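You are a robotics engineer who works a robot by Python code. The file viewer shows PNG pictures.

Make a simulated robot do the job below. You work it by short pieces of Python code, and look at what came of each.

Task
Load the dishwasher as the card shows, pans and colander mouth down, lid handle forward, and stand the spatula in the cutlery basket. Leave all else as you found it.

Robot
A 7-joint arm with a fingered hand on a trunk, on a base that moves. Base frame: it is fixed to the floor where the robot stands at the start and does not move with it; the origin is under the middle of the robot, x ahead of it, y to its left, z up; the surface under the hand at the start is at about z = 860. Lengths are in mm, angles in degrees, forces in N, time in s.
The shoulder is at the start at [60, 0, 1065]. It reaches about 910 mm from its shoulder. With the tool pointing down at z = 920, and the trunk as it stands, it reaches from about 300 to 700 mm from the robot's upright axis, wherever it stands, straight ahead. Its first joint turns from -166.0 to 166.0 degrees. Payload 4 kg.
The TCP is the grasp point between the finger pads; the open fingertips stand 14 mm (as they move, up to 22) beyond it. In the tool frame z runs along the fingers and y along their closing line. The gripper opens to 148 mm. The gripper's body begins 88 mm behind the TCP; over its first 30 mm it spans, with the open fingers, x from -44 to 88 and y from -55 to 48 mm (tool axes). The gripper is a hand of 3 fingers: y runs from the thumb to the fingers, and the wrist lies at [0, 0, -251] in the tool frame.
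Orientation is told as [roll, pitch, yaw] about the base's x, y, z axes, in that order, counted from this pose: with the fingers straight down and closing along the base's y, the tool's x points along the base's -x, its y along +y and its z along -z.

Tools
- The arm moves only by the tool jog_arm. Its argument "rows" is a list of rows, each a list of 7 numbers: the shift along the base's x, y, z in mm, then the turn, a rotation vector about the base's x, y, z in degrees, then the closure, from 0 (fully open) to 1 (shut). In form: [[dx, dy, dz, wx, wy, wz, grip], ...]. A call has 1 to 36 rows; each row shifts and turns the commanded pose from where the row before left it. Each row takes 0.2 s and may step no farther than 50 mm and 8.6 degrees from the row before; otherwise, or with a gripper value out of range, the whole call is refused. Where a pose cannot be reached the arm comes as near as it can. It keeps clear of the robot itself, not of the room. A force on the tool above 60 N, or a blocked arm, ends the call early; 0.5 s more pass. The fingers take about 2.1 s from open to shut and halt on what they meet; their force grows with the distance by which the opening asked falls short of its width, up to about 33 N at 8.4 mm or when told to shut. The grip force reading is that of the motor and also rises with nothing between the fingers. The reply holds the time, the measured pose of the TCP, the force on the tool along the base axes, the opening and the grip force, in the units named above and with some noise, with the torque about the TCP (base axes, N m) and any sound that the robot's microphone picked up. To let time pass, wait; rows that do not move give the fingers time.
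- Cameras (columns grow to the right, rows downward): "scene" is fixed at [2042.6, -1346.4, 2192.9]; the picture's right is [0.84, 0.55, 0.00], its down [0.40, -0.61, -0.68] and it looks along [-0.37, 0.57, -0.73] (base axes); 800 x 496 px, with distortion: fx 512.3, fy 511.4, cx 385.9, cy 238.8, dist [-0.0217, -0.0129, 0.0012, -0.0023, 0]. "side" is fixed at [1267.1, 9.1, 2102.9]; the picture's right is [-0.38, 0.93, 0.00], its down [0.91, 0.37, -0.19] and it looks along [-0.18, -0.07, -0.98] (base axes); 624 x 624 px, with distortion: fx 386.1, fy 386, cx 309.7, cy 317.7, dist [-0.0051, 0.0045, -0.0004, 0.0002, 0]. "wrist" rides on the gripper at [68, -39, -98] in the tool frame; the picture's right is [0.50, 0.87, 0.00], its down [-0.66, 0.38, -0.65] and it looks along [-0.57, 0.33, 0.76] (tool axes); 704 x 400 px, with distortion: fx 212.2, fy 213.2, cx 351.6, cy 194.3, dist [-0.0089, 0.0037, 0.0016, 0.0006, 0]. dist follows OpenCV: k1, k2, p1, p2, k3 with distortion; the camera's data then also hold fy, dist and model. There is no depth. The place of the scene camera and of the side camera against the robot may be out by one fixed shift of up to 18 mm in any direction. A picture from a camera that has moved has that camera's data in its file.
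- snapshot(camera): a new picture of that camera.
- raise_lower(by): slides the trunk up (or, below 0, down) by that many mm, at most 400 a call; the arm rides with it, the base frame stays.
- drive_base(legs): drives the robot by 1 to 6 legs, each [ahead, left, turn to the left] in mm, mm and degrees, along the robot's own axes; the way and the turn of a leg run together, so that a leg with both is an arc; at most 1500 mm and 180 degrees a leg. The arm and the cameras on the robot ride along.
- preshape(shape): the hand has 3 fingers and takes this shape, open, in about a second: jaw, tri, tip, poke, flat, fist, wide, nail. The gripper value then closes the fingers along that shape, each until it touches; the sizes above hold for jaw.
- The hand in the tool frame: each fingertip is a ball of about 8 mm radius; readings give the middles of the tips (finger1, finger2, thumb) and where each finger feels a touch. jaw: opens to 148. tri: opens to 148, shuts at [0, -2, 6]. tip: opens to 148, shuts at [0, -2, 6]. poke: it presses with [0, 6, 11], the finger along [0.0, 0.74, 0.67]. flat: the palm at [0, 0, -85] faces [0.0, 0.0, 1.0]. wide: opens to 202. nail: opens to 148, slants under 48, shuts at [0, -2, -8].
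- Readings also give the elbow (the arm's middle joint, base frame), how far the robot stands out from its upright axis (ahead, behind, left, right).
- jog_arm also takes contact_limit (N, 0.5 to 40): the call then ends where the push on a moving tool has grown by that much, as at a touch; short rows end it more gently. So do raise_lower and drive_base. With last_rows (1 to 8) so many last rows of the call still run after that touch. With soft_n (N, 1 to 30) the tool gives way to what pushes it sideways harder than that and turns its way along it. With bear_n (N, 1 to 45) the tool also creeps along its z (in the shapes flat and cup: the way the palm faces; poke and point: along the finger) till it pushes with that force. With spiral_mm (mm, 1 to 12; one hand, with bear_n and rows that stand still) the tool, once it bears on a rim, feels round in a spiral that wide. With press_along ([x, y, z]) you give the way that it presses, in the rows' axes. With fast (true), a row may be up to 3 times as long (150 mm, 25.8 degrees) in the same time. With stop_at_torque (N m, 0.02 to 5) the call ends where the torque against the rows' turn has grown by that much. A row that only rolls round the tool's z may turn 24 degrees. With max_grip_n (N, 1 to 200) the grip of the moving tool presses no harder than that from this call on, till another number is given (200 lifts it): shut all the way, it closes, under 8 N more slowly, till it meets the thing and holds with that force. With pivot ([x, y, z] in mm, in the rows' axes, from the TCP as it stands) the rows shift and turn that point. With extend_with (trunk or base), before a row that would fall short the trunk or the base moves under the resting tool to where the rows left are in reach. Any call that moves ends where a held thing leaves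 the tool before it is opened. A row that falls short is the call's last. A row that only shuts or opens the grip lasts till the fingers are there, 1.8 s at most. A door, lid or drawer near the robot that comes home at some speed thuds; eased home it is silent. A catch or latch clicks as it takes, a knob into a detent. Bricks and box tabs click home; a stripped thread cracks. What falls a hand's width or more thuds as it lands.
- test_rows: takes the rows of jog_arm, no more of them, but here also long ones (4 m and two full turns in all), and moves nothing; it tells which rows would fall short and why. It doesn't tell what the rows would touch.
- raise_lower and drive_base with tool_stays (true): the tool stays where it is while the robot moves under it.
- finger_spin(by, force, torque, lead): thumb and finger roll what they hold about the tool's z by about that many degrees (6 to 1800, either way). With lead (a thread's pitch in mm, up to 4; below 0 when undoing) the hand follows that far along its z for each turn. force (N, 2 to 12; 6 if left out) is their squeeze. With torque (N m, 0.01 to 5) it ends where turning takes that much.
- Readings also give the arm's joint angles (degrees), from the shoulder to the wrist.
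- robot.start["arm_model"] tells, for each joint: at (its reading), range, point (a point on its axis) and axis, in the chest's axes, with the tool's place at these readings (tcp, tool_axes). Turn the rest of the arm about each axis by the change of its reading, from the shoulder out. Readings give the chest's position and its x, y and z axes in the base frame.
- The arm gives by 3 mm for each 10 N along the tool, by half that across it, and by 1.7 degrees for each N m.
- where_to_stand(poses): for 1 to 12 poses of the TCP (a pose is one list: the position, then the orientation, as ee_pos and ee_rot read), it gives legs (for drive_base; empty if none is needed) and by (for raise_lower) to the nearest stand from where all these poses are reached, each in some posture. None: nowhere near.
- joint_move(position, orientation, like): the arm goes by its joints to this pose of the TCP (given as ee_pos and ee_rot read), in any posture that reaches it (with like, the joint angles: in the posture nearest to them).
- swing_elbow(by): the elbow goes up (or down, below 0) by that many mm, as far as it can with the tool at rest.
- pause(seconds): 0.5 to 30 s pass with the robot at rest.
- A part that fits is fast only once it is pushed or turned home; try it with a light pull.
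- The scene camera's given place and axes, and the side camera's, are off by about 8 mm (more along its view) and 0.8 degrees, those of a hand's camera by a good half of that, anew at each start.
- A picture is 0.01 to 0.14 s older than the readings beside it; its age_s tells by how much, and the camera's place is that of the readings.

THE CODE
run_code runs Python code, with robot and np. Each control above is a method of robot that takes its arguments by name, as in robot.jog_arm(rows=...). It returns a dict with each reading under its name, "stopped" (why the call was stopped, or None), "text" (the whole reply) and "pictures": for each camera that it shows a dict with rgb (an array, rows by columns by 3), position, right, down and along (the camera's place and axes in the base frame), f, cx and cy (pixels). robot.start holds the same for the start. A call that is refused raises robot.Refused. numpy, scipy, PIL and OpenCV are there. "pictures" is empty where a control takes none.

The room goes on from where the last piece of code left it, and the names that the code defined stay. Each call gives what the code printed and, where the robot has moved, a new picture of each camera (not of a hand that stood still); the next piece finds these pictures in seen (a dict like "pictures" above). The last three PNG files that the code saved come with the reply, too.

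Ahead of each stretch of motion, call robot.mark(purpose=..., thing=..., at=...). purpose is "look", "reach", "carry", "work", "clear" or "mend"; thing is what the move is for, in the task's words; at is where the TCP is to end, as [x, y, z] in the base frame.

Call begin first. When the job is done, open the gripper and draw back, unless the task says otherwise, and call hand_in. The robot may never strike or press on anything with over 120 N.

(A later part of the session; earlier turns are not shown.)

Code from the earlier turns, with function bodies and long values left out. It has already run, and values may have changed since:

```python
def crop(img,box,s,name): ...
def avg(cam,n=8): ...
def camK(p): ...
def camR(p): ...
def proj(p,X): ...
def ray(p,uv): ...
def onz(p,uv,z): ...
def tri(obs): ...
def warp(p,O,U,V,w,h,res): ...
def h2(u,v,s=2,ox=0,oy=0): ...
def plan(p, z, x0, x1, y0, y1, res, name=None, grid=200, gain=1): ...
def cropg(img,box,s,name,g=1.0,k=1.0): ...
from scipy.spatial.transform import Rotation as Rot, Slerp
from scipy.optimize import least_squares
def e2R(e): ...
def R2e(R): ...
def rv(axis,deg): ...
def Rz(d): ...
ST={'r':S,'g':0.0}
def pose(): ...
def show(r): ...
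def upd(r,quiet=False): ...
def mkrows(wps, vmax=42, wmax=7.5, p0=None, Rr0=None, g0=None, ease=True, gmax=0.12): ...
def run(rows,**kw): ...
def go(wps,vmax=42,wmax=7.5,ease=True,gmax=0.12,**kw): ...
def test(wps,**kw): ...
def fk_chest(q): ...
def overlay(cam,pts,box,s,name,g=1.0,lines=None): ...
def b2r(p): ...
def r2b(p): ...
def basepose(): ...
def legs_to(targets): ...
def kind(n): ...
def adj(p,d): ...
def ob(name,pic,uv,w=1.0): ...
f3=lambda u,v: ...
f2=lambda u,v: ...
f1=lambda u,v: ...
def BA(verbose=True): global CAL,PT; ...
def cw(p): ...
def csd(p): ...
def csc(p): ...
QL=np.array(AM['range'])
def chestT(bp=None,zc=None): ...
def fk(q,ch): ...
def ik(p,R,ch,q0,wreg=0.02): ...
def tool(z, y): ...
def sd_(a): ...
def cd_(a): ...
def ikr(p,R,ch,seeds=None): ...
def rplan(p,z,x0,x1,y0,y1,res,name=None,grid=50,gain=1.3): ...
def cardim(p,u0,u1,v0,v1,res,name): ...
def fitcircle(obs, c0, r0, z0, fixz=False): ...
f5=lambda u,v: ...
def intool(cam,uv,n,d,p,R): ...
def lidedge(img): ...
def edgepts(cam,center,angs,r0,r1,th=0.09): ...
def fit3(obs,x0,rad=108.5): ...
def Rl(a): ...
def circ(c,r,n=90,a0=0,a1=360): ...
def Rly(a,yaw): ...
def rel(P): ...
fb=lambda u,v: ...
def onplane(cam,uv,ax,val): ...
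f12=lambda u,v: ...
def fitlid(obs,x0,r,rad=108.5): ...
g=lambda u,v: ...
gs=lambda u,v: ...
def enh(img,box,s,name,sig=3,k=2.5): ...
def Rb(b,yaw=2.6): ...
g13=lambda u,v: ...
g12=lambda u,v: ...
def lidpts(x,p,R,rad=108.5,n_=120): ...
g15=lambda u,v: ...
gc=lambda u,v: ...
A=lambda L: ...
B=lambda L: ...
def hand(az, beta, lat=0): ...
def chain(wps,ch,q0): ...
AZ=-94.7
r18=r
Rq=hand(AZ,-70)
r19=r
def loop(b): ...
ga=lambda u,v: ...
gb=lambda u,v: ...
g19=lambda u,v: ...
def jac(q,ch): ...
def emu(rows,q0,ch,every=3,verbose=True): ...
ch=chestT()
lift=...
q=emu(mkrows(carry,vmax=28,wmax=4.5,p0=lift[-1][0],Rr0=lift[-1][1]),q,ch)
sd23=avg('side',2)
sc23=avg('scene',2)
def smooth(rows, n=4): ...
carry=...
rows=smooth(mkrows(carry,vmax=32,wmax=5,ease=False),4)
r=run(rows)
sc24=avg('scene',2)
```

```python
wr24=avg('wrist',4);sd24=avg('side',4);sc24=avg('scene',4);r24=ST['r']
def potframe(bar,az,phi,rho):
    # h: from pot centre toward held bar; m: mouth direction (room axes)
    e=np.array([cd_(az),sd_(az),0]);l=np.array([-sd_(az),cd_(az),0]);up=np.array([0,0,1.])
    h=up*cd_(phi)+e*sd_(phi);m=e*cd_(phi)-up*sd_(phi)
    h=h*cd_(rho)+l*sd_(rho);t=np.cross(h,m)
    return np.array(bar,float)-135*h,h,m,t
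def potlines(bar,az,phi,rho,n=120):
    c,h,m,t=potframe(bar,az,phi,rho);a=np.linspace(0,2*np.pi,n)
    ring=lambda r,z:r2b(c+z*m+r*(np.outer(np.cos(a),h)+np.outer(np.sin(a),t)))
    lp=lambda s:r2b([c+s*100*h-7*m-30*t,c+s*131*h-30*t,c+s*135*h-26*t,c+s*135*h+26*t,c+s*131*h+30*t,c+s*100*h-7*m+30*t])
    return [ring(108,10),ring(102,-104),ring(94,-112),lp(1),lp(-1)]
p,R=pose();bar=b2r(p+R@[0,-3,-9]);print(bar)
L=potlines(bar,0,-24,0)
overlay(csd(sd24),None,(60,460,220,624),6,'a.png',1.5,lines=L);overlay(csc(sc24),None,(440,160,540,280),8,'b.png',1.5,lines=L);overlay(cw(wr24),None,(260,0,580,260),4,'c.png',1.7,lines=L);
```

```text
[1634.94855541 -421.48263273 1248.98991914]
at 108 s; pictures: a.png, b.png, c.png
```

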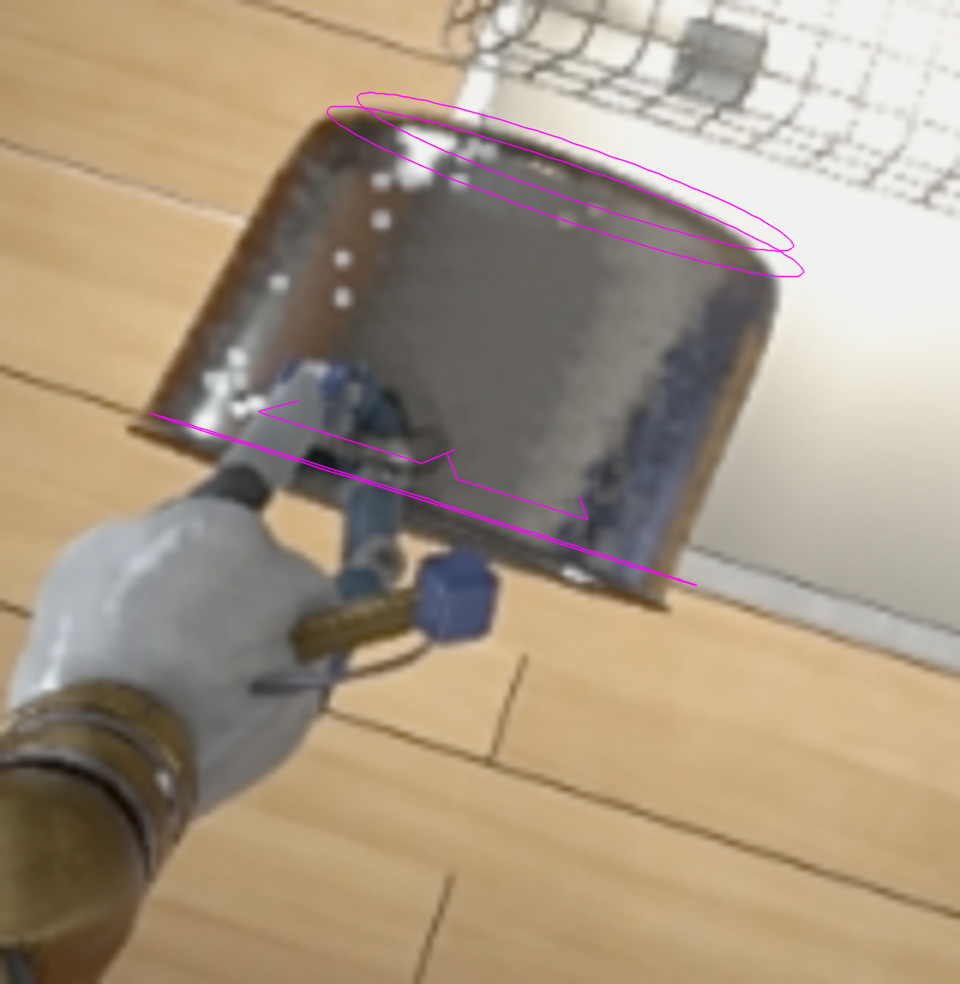

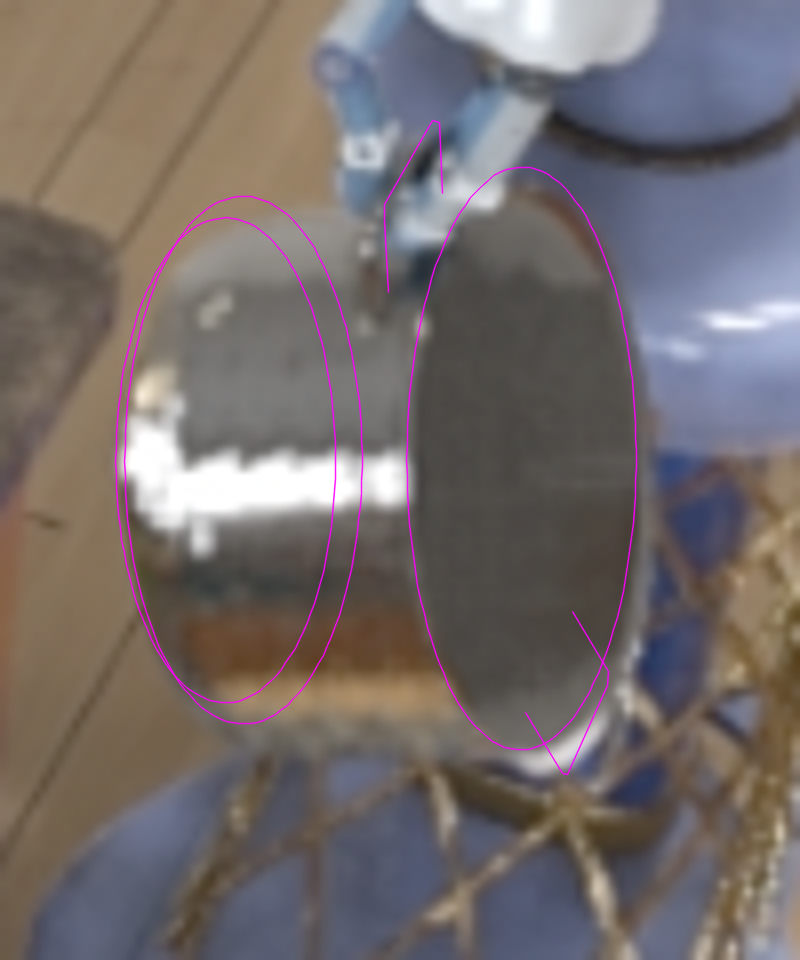

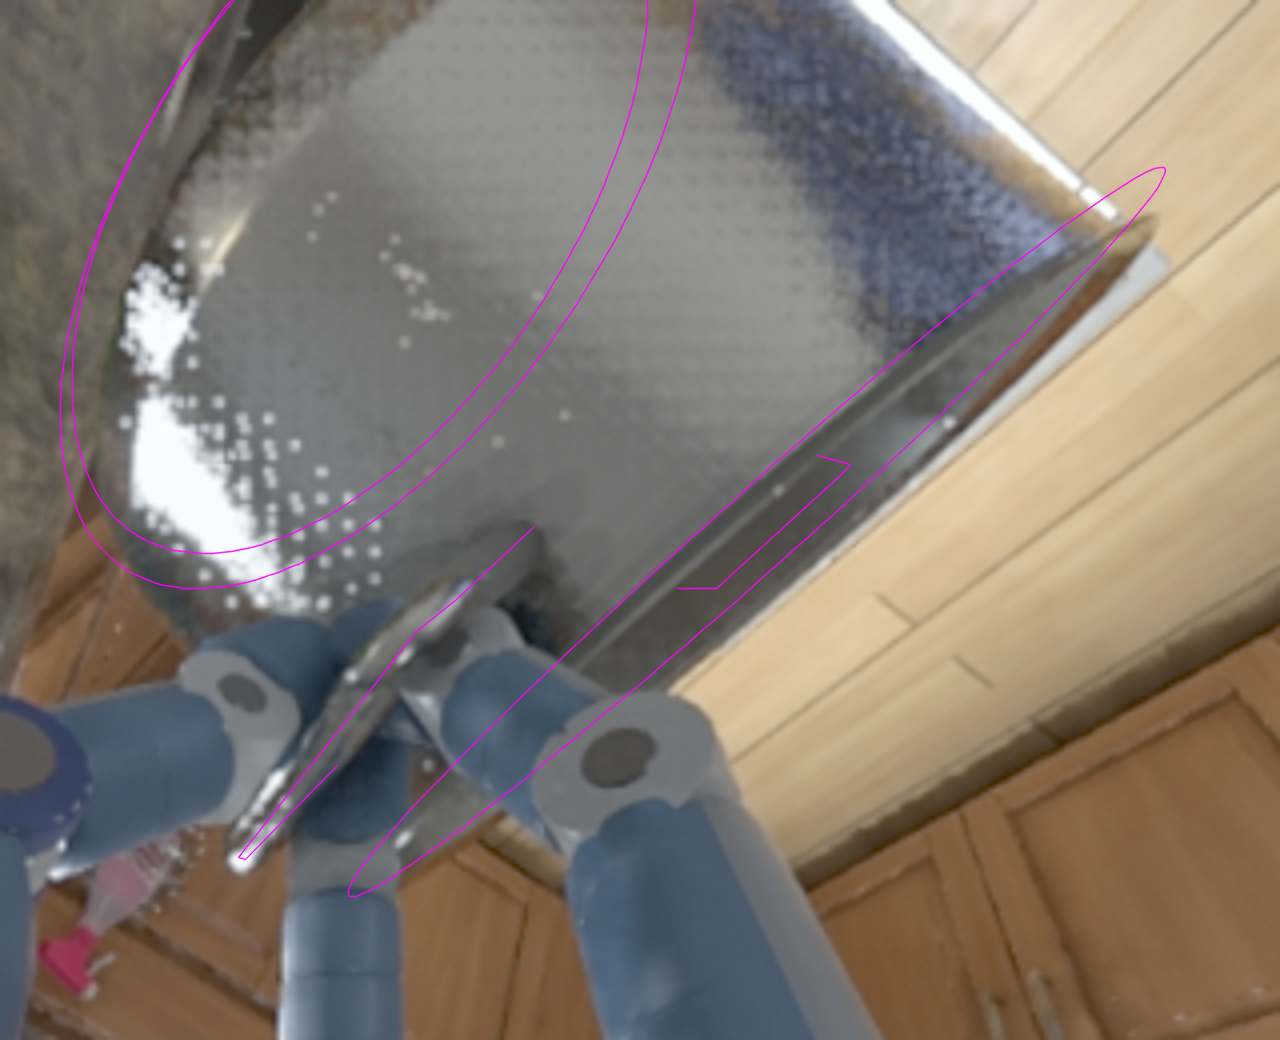

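```python
robot.mark(purpose='carry',thing='pot',at=r2b([1385,-622,490]).tolist())
r=upd(robot.raise_lower(by=-400),True);r=upd(robot.raise_lower(by=-175))
wps=[(r2b([1570,-570,615]),hand(0,20,8),1),(r2b([1480,-622,555]),hand(0,26,8),1),(r2b([1385,-622,490]),hand(0,30,8),1)]
rows=smooth(mkrows(wps,vmax=28,wmax=5,ease=False),4);print(len(rows),robot.test_rows(rows=rows[:36])['text'])
emu(rows,ST['r']['joint angles'],chestT(),4)
r=run(rows);print(r['fingertips'],b2r(r['ee_pos']))
wr25=avg('wrist',3);sc25=avg('scene',3);r25=r
p,R=pose();bar=b2r(p+R@[0,-3,-9]);print(bar)
def racklines(dx):
    x0,x1,y0,y1=1323+dx,1805+dx,-768,-246
    return [r2b([[x0,y0,318],[x1,y0,318],[x1,y1,318],[x0,y1,318],[x0,y0,318]])]+[r2b([[X+dx,Y,200],[X+dx,Y,285]]) for X in 1368+41.6*np.arange(6) for Y in (-377,-457)]
L=potlines(bar+[0,-6,0],0,-27,0)+racklines(-28)
overlay(csc(sc25),None,(340,280,520,460),6,'b.png',1.7,lines=L);overlay(cw(wr25),None,(0,0,704,400),2,'a.png',2.0,lines=L);
```

```text
t 115.7 stop: None pos [1670.8, -247.8, 666.5] rot [-15.3, -7.7, -81.8] F [0.2, 0.5, -9.4] M [0.03, -0.05, 0.03] open 0.0 gf 33.1
  q [-69.0, 29.4, -87.4, 88.1, 17.4, 78.1, -108.1] elbow [1781.6, 112.5, 872.3] base [1626.0, 251.5, -84.5] trunk [-13.0, 577.0]
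   {'touch': [[22.0, 1.9, -6.6], None, None], 'stops so far': 1}
18 every row is in reach
fingertips at the last pose, as now bent (base frame): [[1438.0, -470.0, 481.0], [1441.0, -479.0, 483.0], [1433.0, -477.0, 487.0]]
0 [1635. -428.  665.] q [ -67.   30.  -86.   87.   18.   78. -108.] elb [1786.  -81.  869.] d 529.0 err 0.0
4 [1608. -509.  643.] q [ -45.   41.  -74.   71.   25.   80. -112.] elb [1777. -167.  827.] d 580.0 err 0.0
8 [1549. -588.  600.] q [ -25.   54.  -66.   51.   31.   82. -112.] elb [1730. -247.  767.] d 627.0 err 0.0
12 [1464. -623.  543.] q [ -14.   63.  -64.   43.   33.   76. -115.] elb [1684. -284.  721.] d 640.0 err 0.0
16 [1391. -623.  493.] q [  -9.   67.  -64.   46.   33.   67. -119.] elb [1658. -297.  696.] d 636.0 err 0.0
17 [1385. -622.  489.] q [  -9.   67.  -63.   46.   33.   66. -119.] elb [1656. -297.  694.] d 636.0 err 0.0
t 119.8 stop: None pos [1442.2, -475.8, 487.2] rot [-30.0, -6.8, -80.0] F [0.5, 0.1, -9.7] M [0.05, -0.05, 0.02] open 0.0 gf 32.9
  q [-8.0, 67.3, -63.0, 45.3, 33.0, 66.6, -118.8] elbow [1672.8, -124.2, 689.5] base [1626.0, 251.5, -84.5] trunk [-13.0, 577.0]
   {"joints allow a turn about the tool's z of": [300.0, -60.0], 'stops so far': 1}
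[[5.9, 0.9, 6.9], [-3.0, 2.3, 5.8], [0.2, -6.1, 6.7]] [1384.56483468 -623.94446754  487.2       ]
[1386.38536032 -622.71400319  496.42884846]
at 120 s; pictures: scene, wrist, side, b.png, a.png
```

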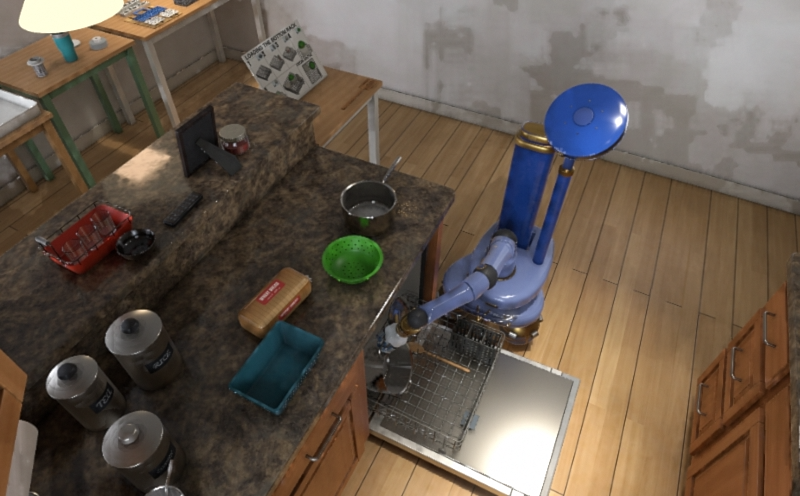

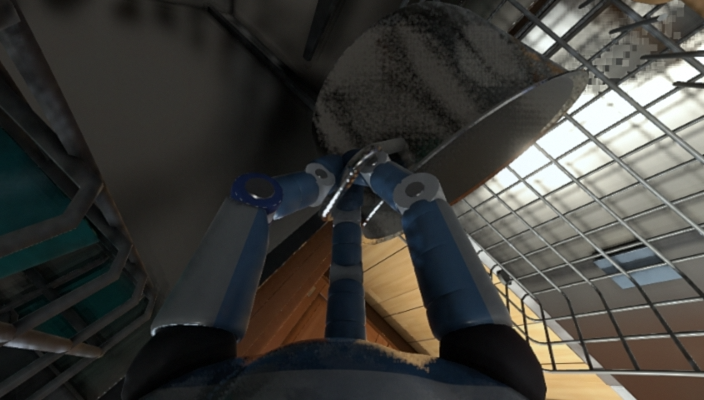

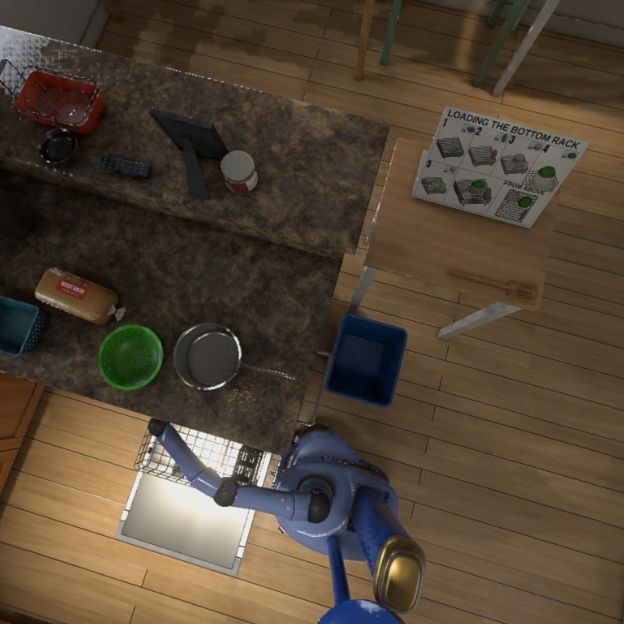

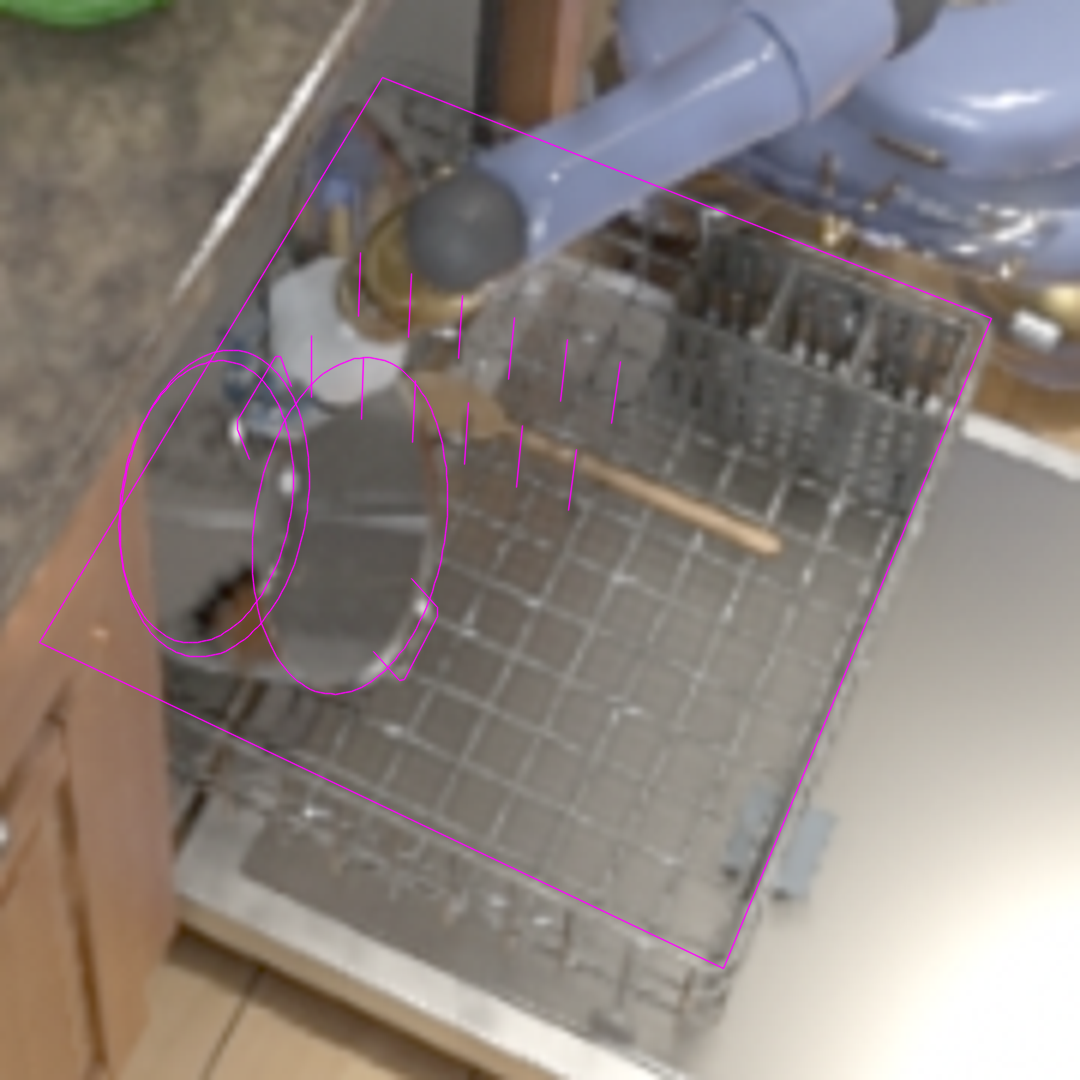

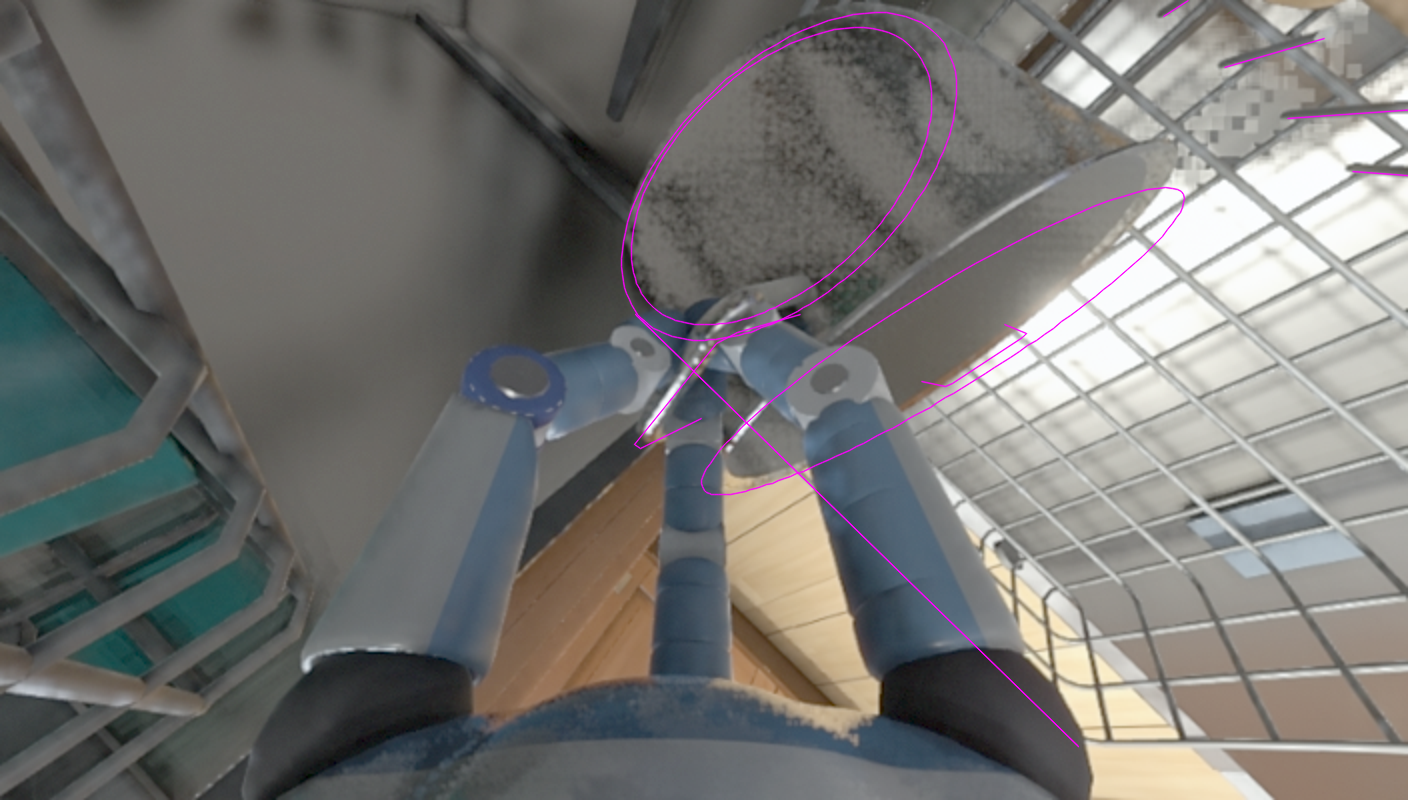

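```python
def curvedist(cam,curve,uvs):
    U=proj(cam,curve);U=U[np.isfinite(U).all(1)];o=[]
    for uv in uvs:
        i=np.argmin(np.linalg.norm(U-uv,axis=1));j=min(i+1,len(U)-1);k=max(i-1,0);d=U[j]-U[k];d/=np.linalg.norm(d)+1e-9;e=uv-U[i];o.append(e[0]*d[1]-e[1]*d[0])
    return o
c25=cw(wr25)
rimw=[h2(*q) for q in [(850,320),(920,262),(1000,210),(1080,166),(1150,143),(1175,160),(1140,225),(1060,295),(960,372),(790,478),(745,488),(724,465),(750,415)]]
def f(x):
    L=potlines(bar+[0,x[0],x[3]],x[1],x[2],x[4],1000);return np.r_[curvedist(c25,L[0],rimw),x[0]*.2,x[3]*.3,x[4]*.3]
s=least_squares(f,[0,0,-25,0,0],diff_step=None,x_scale=1,jac='3-point');print(s.x.round(1),s.fun.round(1))
x=s.x;L=potlines(bar+[0,x[0],x[3]],x[1],x[2],x[4]);print('pot centre',potframe(bar+[0,x[0],x[3]],x[1],x[2],x[4])[0].round(),'low',min(b2r(l)[:,2].min() for l in L),'lower bar',b2r(L[4])[2:4].round())
overlay(c25,None,(280,0,620,270),4,'a.png',2.2,lines=L)
print('cam',b2r(c25['position']))
for X in (1345,1350,1355): print(X,[onplane(c25,h2(*q),0,X).tolist() for q in [(195,365),(255,490),(295,565)]])
```

```text
[ -2.3   4.3 -25.6  -6.    0.6] [-0.1  1.1  0.2 -0.  -0.6 -0.4  2.1 -0.9 -1.7  1.1 -0.3 -1.4  1.  -0.5
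 -1.8  0.2]
pot centre [1445. -622.  369.] low 231.80573973100832 lower bar [[1505. -645.  247.]
 [1501. -593.  247.]]
cam [1397.36045142 -541.71064516  580.81619022]
1345 [[1345.0, -609.0, 571.0], [1345.0, -648.0, 571.0], [1345.0, -699.0, 571.0]]
1350 [[1350.0, -602.0, 572.0], [1350.0, -638.0, 572.0], [1350.0, -684.0, 572.0]]
1355 [[1355.0, -596.0, 573.0], [1355.0, -628.0, 573.0], [1355.0, -669.0, 573.0]]
at 120 s; pictures: a.png
```

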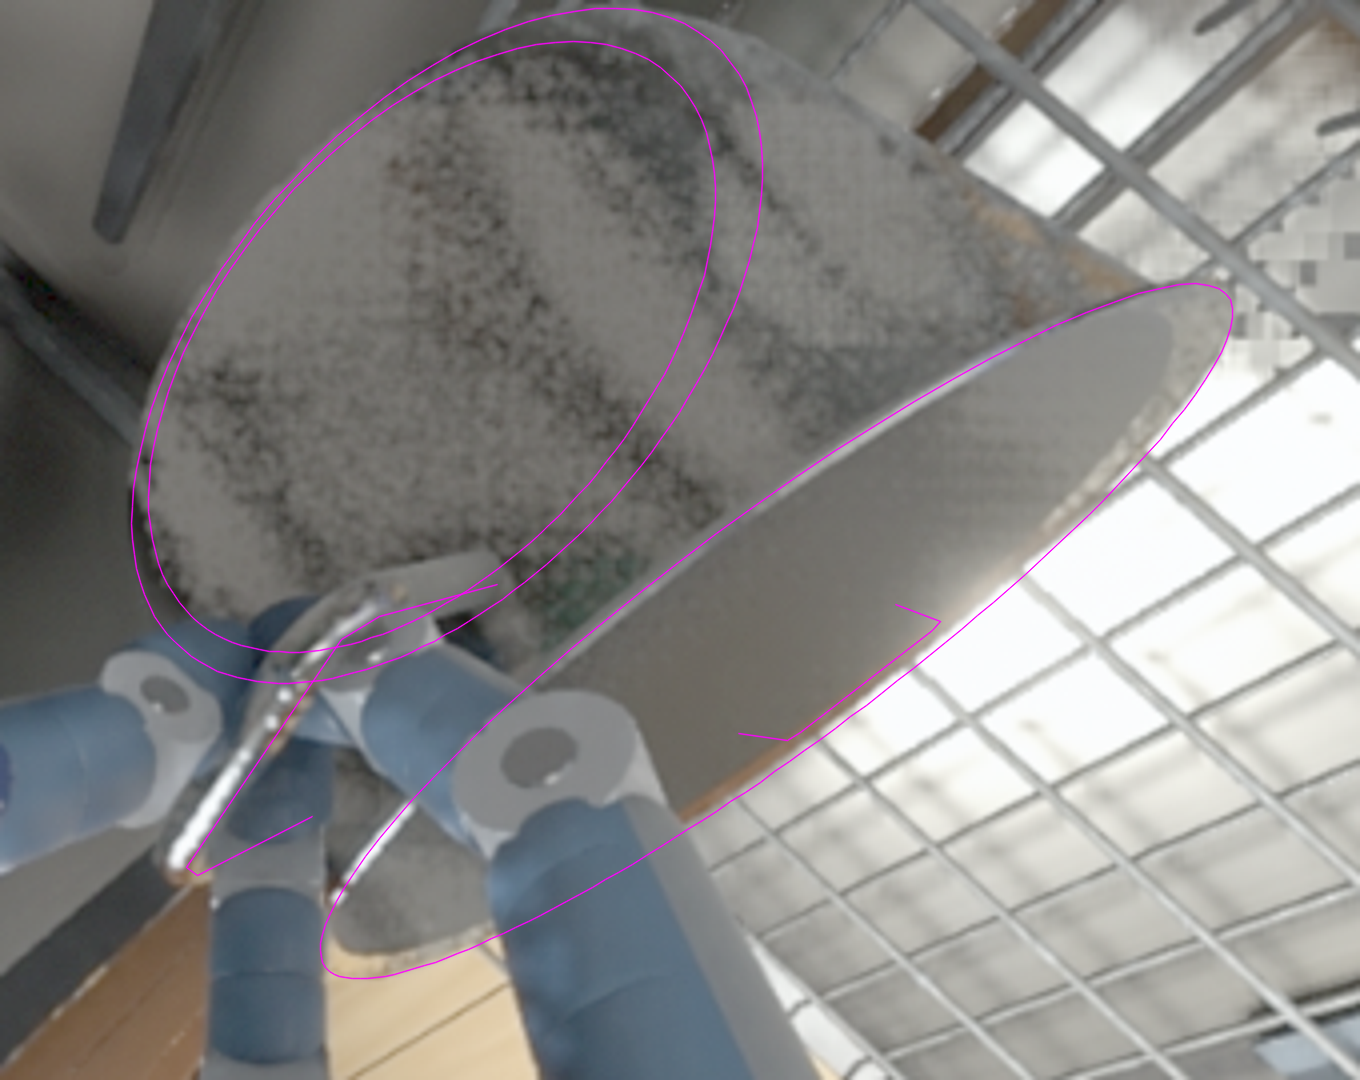

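```python
robot.mark(purpose='carry',thing='pot',at=r2b([1363,-624,454]).tolist())
wps=[(r2b([1364,-624,468]),hand(-4,31,8),1),(r2b([1363,-624,448]),hand(-4,31,8),1)]
r=go(wps,vmax=6,ease=False,contact_limit=4);print(r['fingertips'],b2r(r['ee_pos']))
wr26=avg('wrist',4);r26=r;p,R=pose();bar=b2r(p+R@[0,-3,-9])
overlay(cw(wr26),None,(0,0,704,400),2,'a.png',2.0,lines=potlines(bar+[0,-2,-6],0,-25.6,0)+racklines(-28)[1:]);
```

```text
t 122.5 stop: stopped in row 9: the force on the tool changed by as much as was asked; the commanded pose now lies on the row's line, as far along as the tool got pos [1420.8, -476.1, 451.9] rot [-31.3, -6.9, -84.1] F [-0.2, -0.2, -7.5] M [0.02, 0.0, -0.01] open 0.0 gf 32.9
  q [-5.5, 71.6, -62.5, 42.9, 32.3, 65.3, -113.7] elbow [1657.8, -131.3, 666.0] base [1626.0, 251.5, -84.5] trunk [-12.0, 578.0]
   {"joints allow a turn about the tool's z of": [290.0, -70.0], 'stops so far': 1, 'stopped in row 9': "the force on the tool changed by as much as was asked; the commanded pose now lies on the row's line, as far along as the tool got"}
time_s: 122.5
ee_pos: [1420.8, -476.1, 451.9]
ee_rot: [-31.3, -6.9, -84.1]
wrist_force: [-0.2, -0.2, -7.5]
moment: [0.02, 0.0, -0.01]
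opening: 0.0
grip_force: 32.9
shape: jaw
fingertips: [[6.7, 1.4, 7.0], [-1.5, 1.6, 5.9], [0.0, -6.3, 4.8]]
joint angles: [-5.5, 71.6, -62.5, 42.9, 32.3, 65.3, -113.7]
elbow: [1657.8, -131.3, 666.0]
joints allow a turn about the tool's z of: [290.0, -70.0]
trunk travel left (down, up): [-12.0, 578.0]
robot x, y, heading: [1626.0, 251.5, -84.5]
stands out: [747.0, 328.0, 311.0, 306.0]
chest position: [1625.1, 251.0, 576.7]
chest axes: [[0.0974, -0.9952, -0.0007], [0.9952, 0.0974, 0.0002], [-0.0002, -0.0007, 1.0]]
stops so far: 1
stopped in row 9: the force on the tool changed by as much as was asked; the commanded pose now lies on the row's line, as far along as the tool got
[[6.7, 1.4, 7.0], [-1.5, 1.6, 5.9], [0.0, -6.3, 4.8]] [1363.25070758 -622.005915    451.9       ]
at 123 s; pictures: scene, wrist, side, a.png
```

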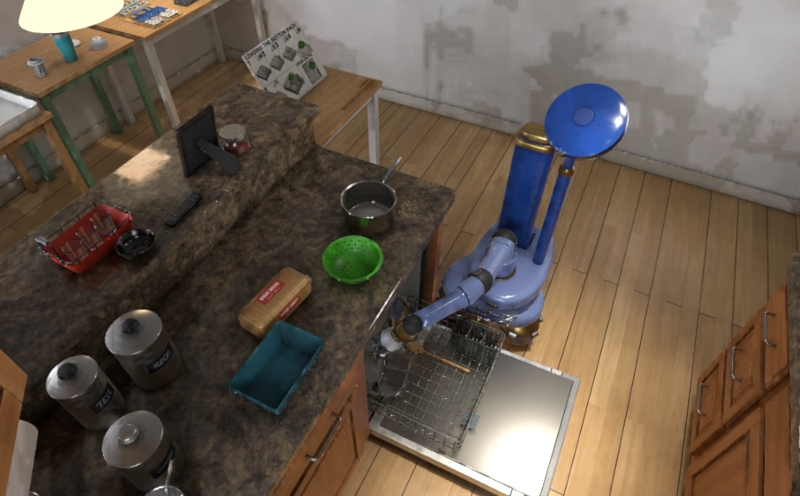

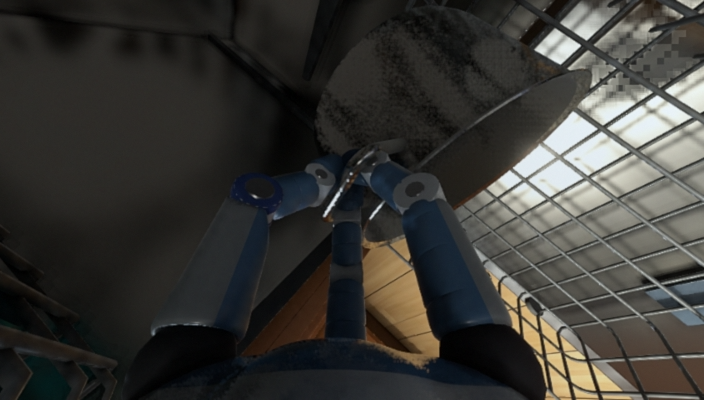

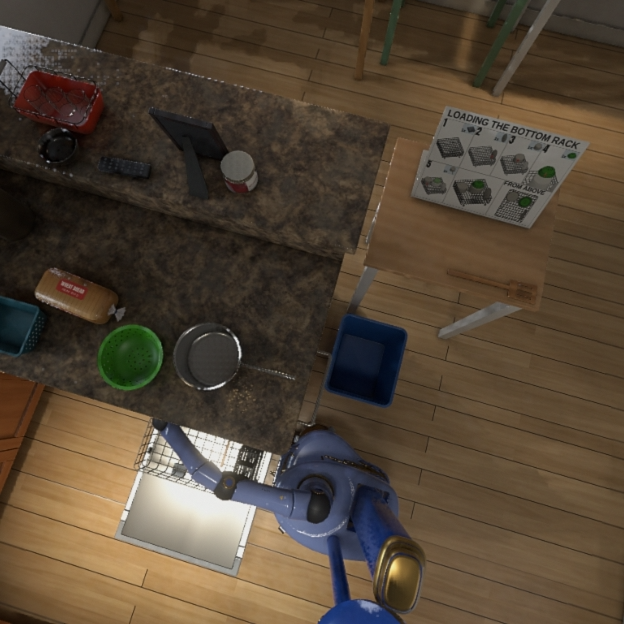

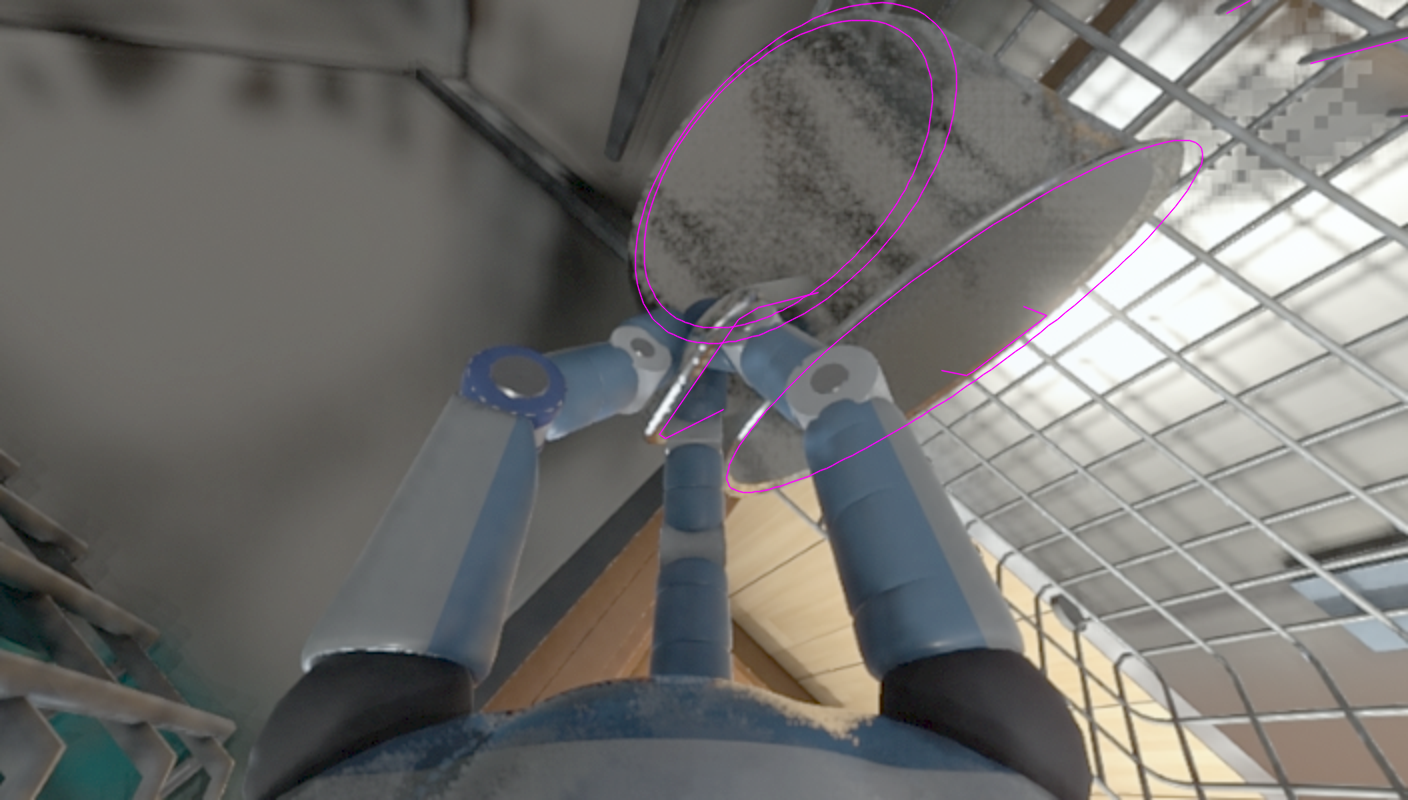

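```python
Rh=hand(-2,31,8)
robot.mark(purpose='carry',thing='pot',at=r2b([1540,-622,459]).tolist())
wps=[(r2b([1404,-622,454]),Rh,1),(r2b([1483,-622,464]),Rh,1),(r2b([1540,-622,459]),Rh,1)]
rows=mkrows(wps,vmax=38);print(rows)
r=run(rows);print(r['fingertips'],b2r(r['ee_pos']))
wr27=avg('wrist',4);sc27=avg('scene',6);sd27=avg('side',4);r27=r;p,R=pose();bar=b2r(p+R@[0,-3,-9])
L=potlines(bar+[0,-2,-3],0,12,0)+racklines(-28)
overlay(cw(wr27),None,(0,0,704,400),2,'a.png',2.0,lines=L[:5]+L[6:]);overlay(csc(sc27),None,(340,280,540,480),5,'b.png',1.7,lines=L);
rplan(csd(sd27),318,1500,2000,-860,-160,1,'c.png',50,0.9);
```

```text
[[19.435, 2.046, 0.783, 0.026, -0.022, 1.076, 1.0], [35.242, 3.707, 2.843, 0.028, -0.024, 1.17, 1.0], [34.894, 3.667, 5.79, 0.0, 0.0, 0.0, 1.0], [35.217, 3.701, 2.634, 0.0, 0.0, 0.0, 1.0], [35.259, 3.706, -2.549, 0.0, 0.0, 0.0, 1.0], [15.733, 1.654, -2.401, 0.0, 0.0, 0.0, 1.0]]
t 124.3 stop: None pos [1597.3, -459.4, 459.1] rot [-31.4, -6.7, -81.4] F [-0.6, 0.6, -8.5] M [0.03, -0.01, -0.01] open 0.0 gf 32.6
  q [-26.7, 68.3, -64.5, 53.5, 29.1, 67.7, -104.0] elbow [1772.3, -97.6, 688.3] base [1626.0, 251.5, -84.5] trunk [-12.0, 578.0]
   {"joints allow a turn about the tool's z of": [290.0, -80.0], 'stops so far': 1}
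[[6.9, -0.2, 6.7], [-1.6, 3.7, 4.7], [0.0, -6.3, 4.8]] [1540.52944745 -623.84667311  459.1       ]
at 124 s; pictures: scene, wrist, side, a.png, b.png, c.png
```

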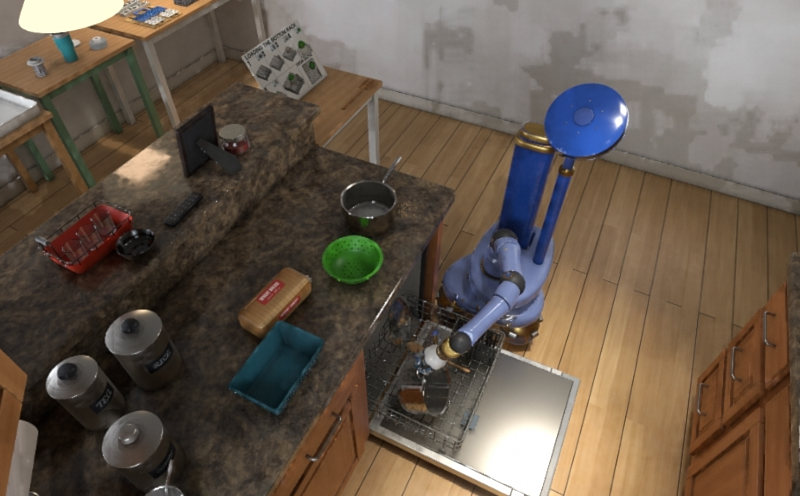

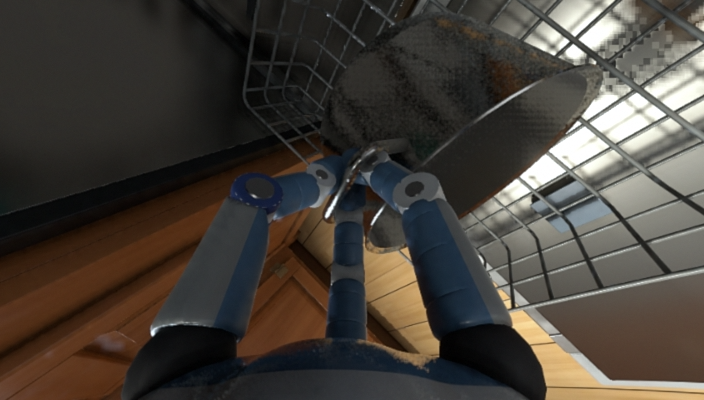

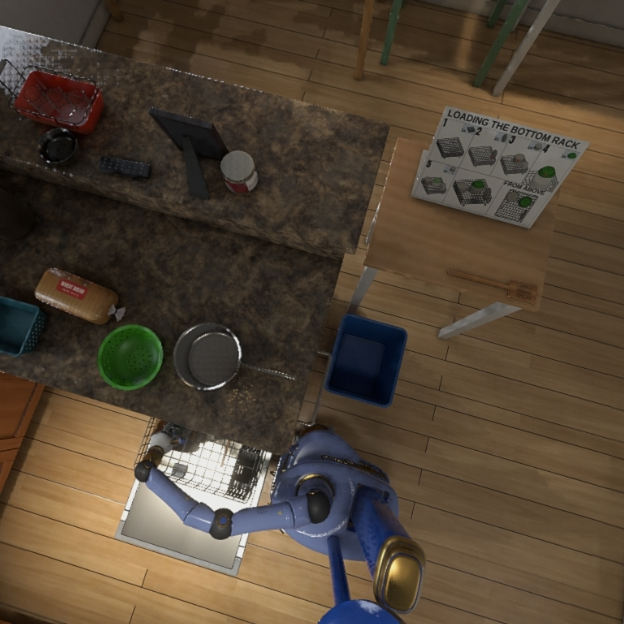

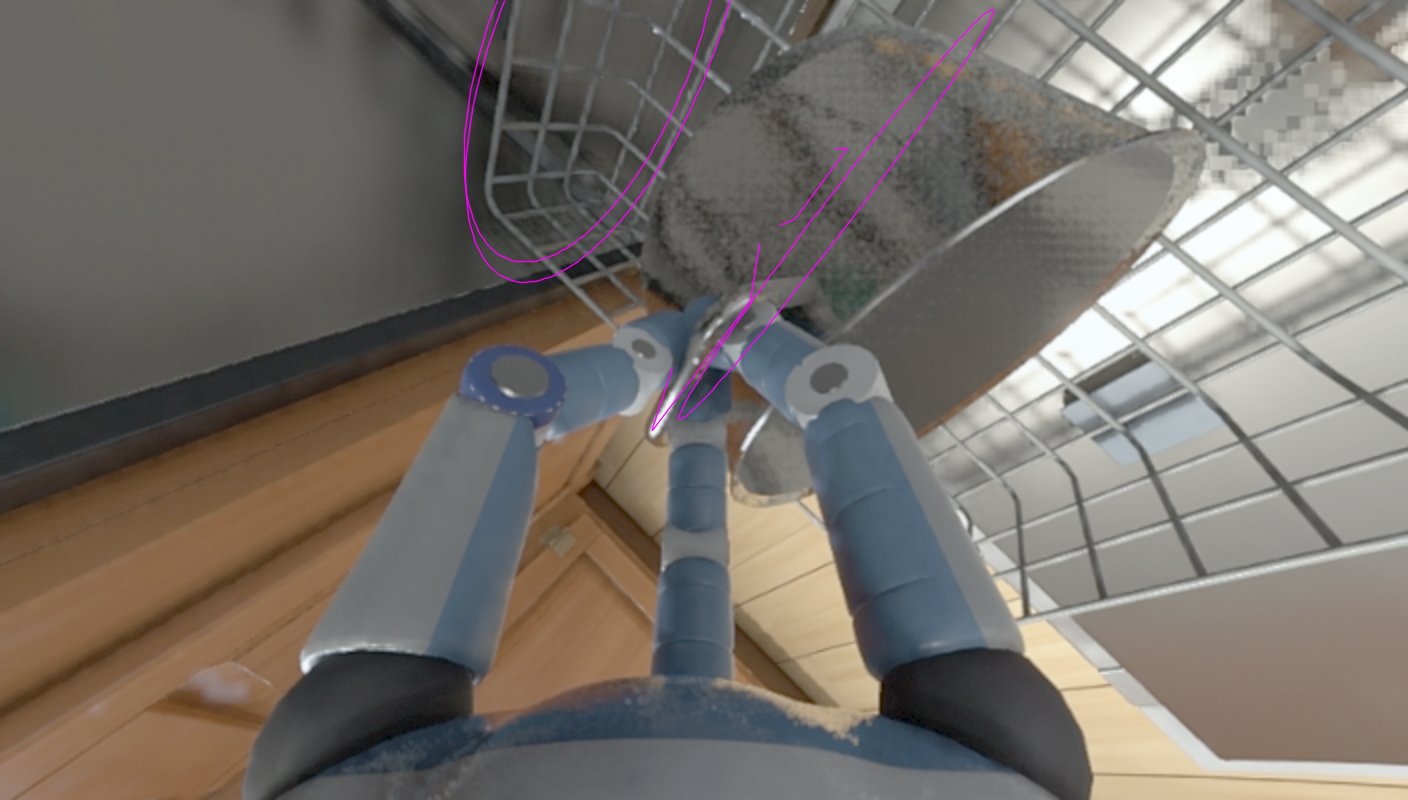

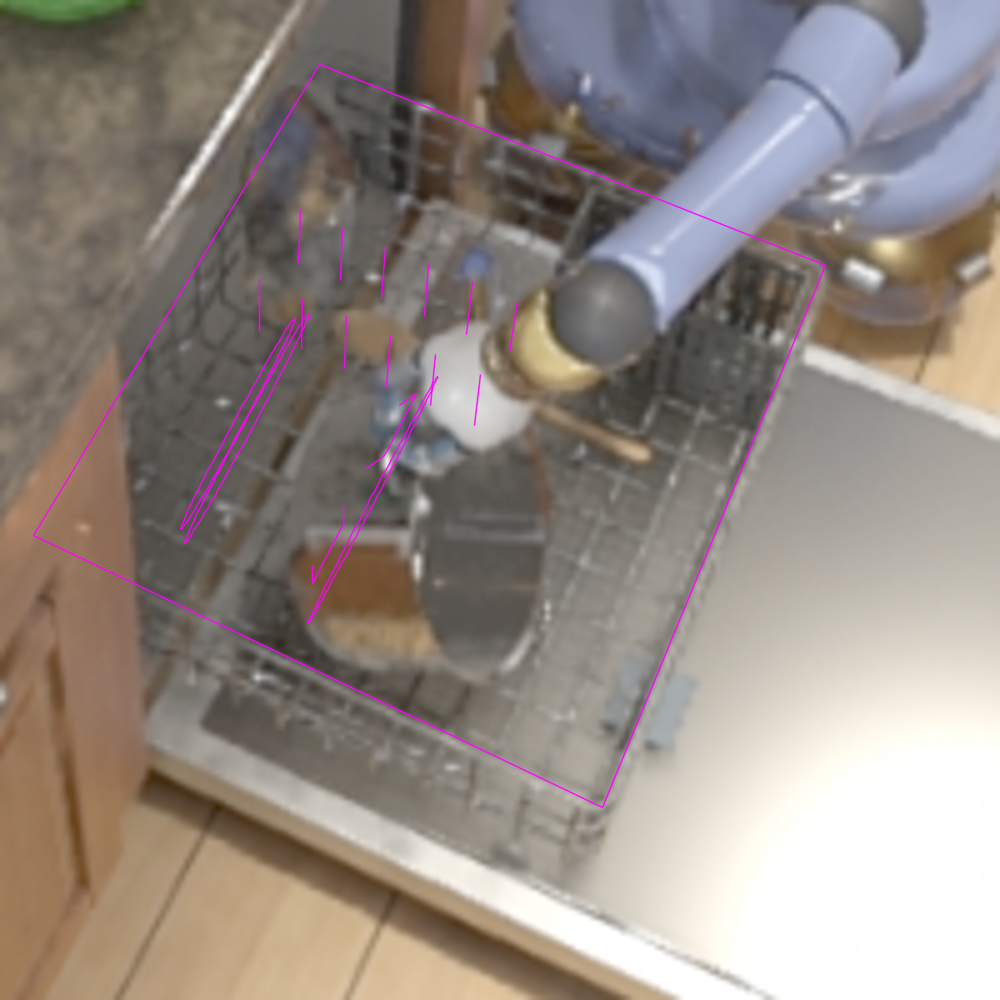

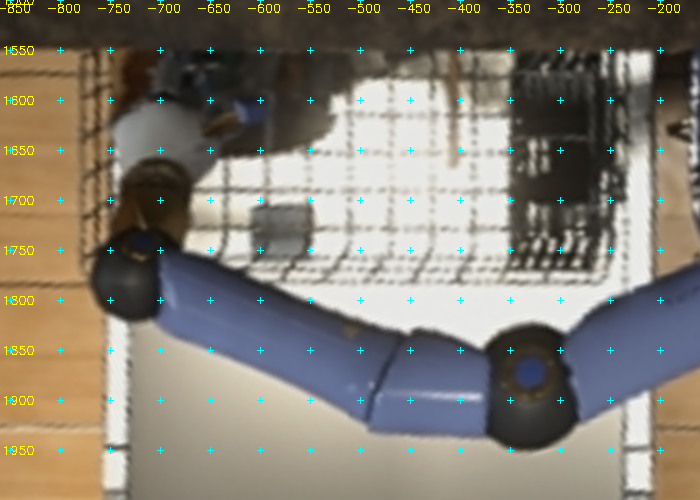

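```python
robot.mark(purpose='mend',thing='pot',at=r2b([1440,-622,451]).tolist())
Rh=hand(-3,31,8)
rows=smooth(mkrows([(r2b([1450,-622,470]),Rh,1),(r2b([1363,-622,462]),Rh,1)],vmax=30,ease=False),4)
rows+=mkrows([(r2b([1363,-622,444]),Rh,1)],vmax=7,ease=False,p0=r2b([1363,-622,462]),Rr0=Rh)
r=run(rows);print(b2r(r['ee_pos']))
r=go([(r2b([1404,-622,446]),Rh,1),(r2b([1440,-622,451]),Rh,1)],vmax=30,ease=False);print(r['fingertips'],b2r(r['ee_pos']))
wr27=avg('wrist',4);sc27=avg('scene',6);sd27=avg('side',4);r27=r;p,R=pose();bar=b2r(p+R@[0,-3,-9])
L=potlines(bar+[0,-2,6],0,-9,0)+racklines(-28)
overlay(cw(wr27),None,(0,0,704,400),2,'a.png',2.0,lines=L[:5]+L[6:]);overlay(csc(sc27),None,(340,280,540,480),5,'b.png',1.7,lines=L);
rplan(csd(sd27),318,1500,2000,-860,-160,1,'c.png',50,0.9);
```

```text
t 127.1 stop: None pos [1418.1, -475.4, 448.0] rot [-31.5, -6.8, -83.0] F [-1.1, -0.1, 0.1] M [0.01, -0.03, -0.03] open 0.0 gf 33.4
  q [-5.8, 70.3, -59.9, 45.1, 29.8, 62.9, -114.4] elbow [1663.1, -132.1, 670.9] base [1626.0, 251.5, -84.5] trunk [-12.0, 578.0]
   {'touch': [[28.9, 1.4, -5.9], [-13.0, 5.5, -9.9], None], "joints allow a turn about the tool's z of": [290.0, -60.0], 'stops so far': 1}
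[1360.63866838 -621.02752282  448.        ]
t 128.2 stop: None pos [1498.6, -469.2, 447.8] rot [-30.8, -7.2, -82.9] F [-0.1, -0.2, -10.0] M [-0.15, 0.03, -0.03] open 0.0 gf 32.7
  q [-16.3, 68.6, -61.6, 52.3, 29.6, 63.1, -109.9] elbow [1721.4, -115.8, 681.4] base [1626.0, 251.4, -84.5] trunk [-12.0, 578.0]
   {"joints allow a turn about the tool's z of": [290.0, -80.0], 'stops so far': 1}
[[2.2, -12.5, 2.6], [23.7, 8.5, -6.1], [0.0, 13.3, -4.1]] [1441.34575743 -623.27602836  447.8       ]
at 128 s; pictures: scene, wrist, side, a.png, b.png, c.png
```

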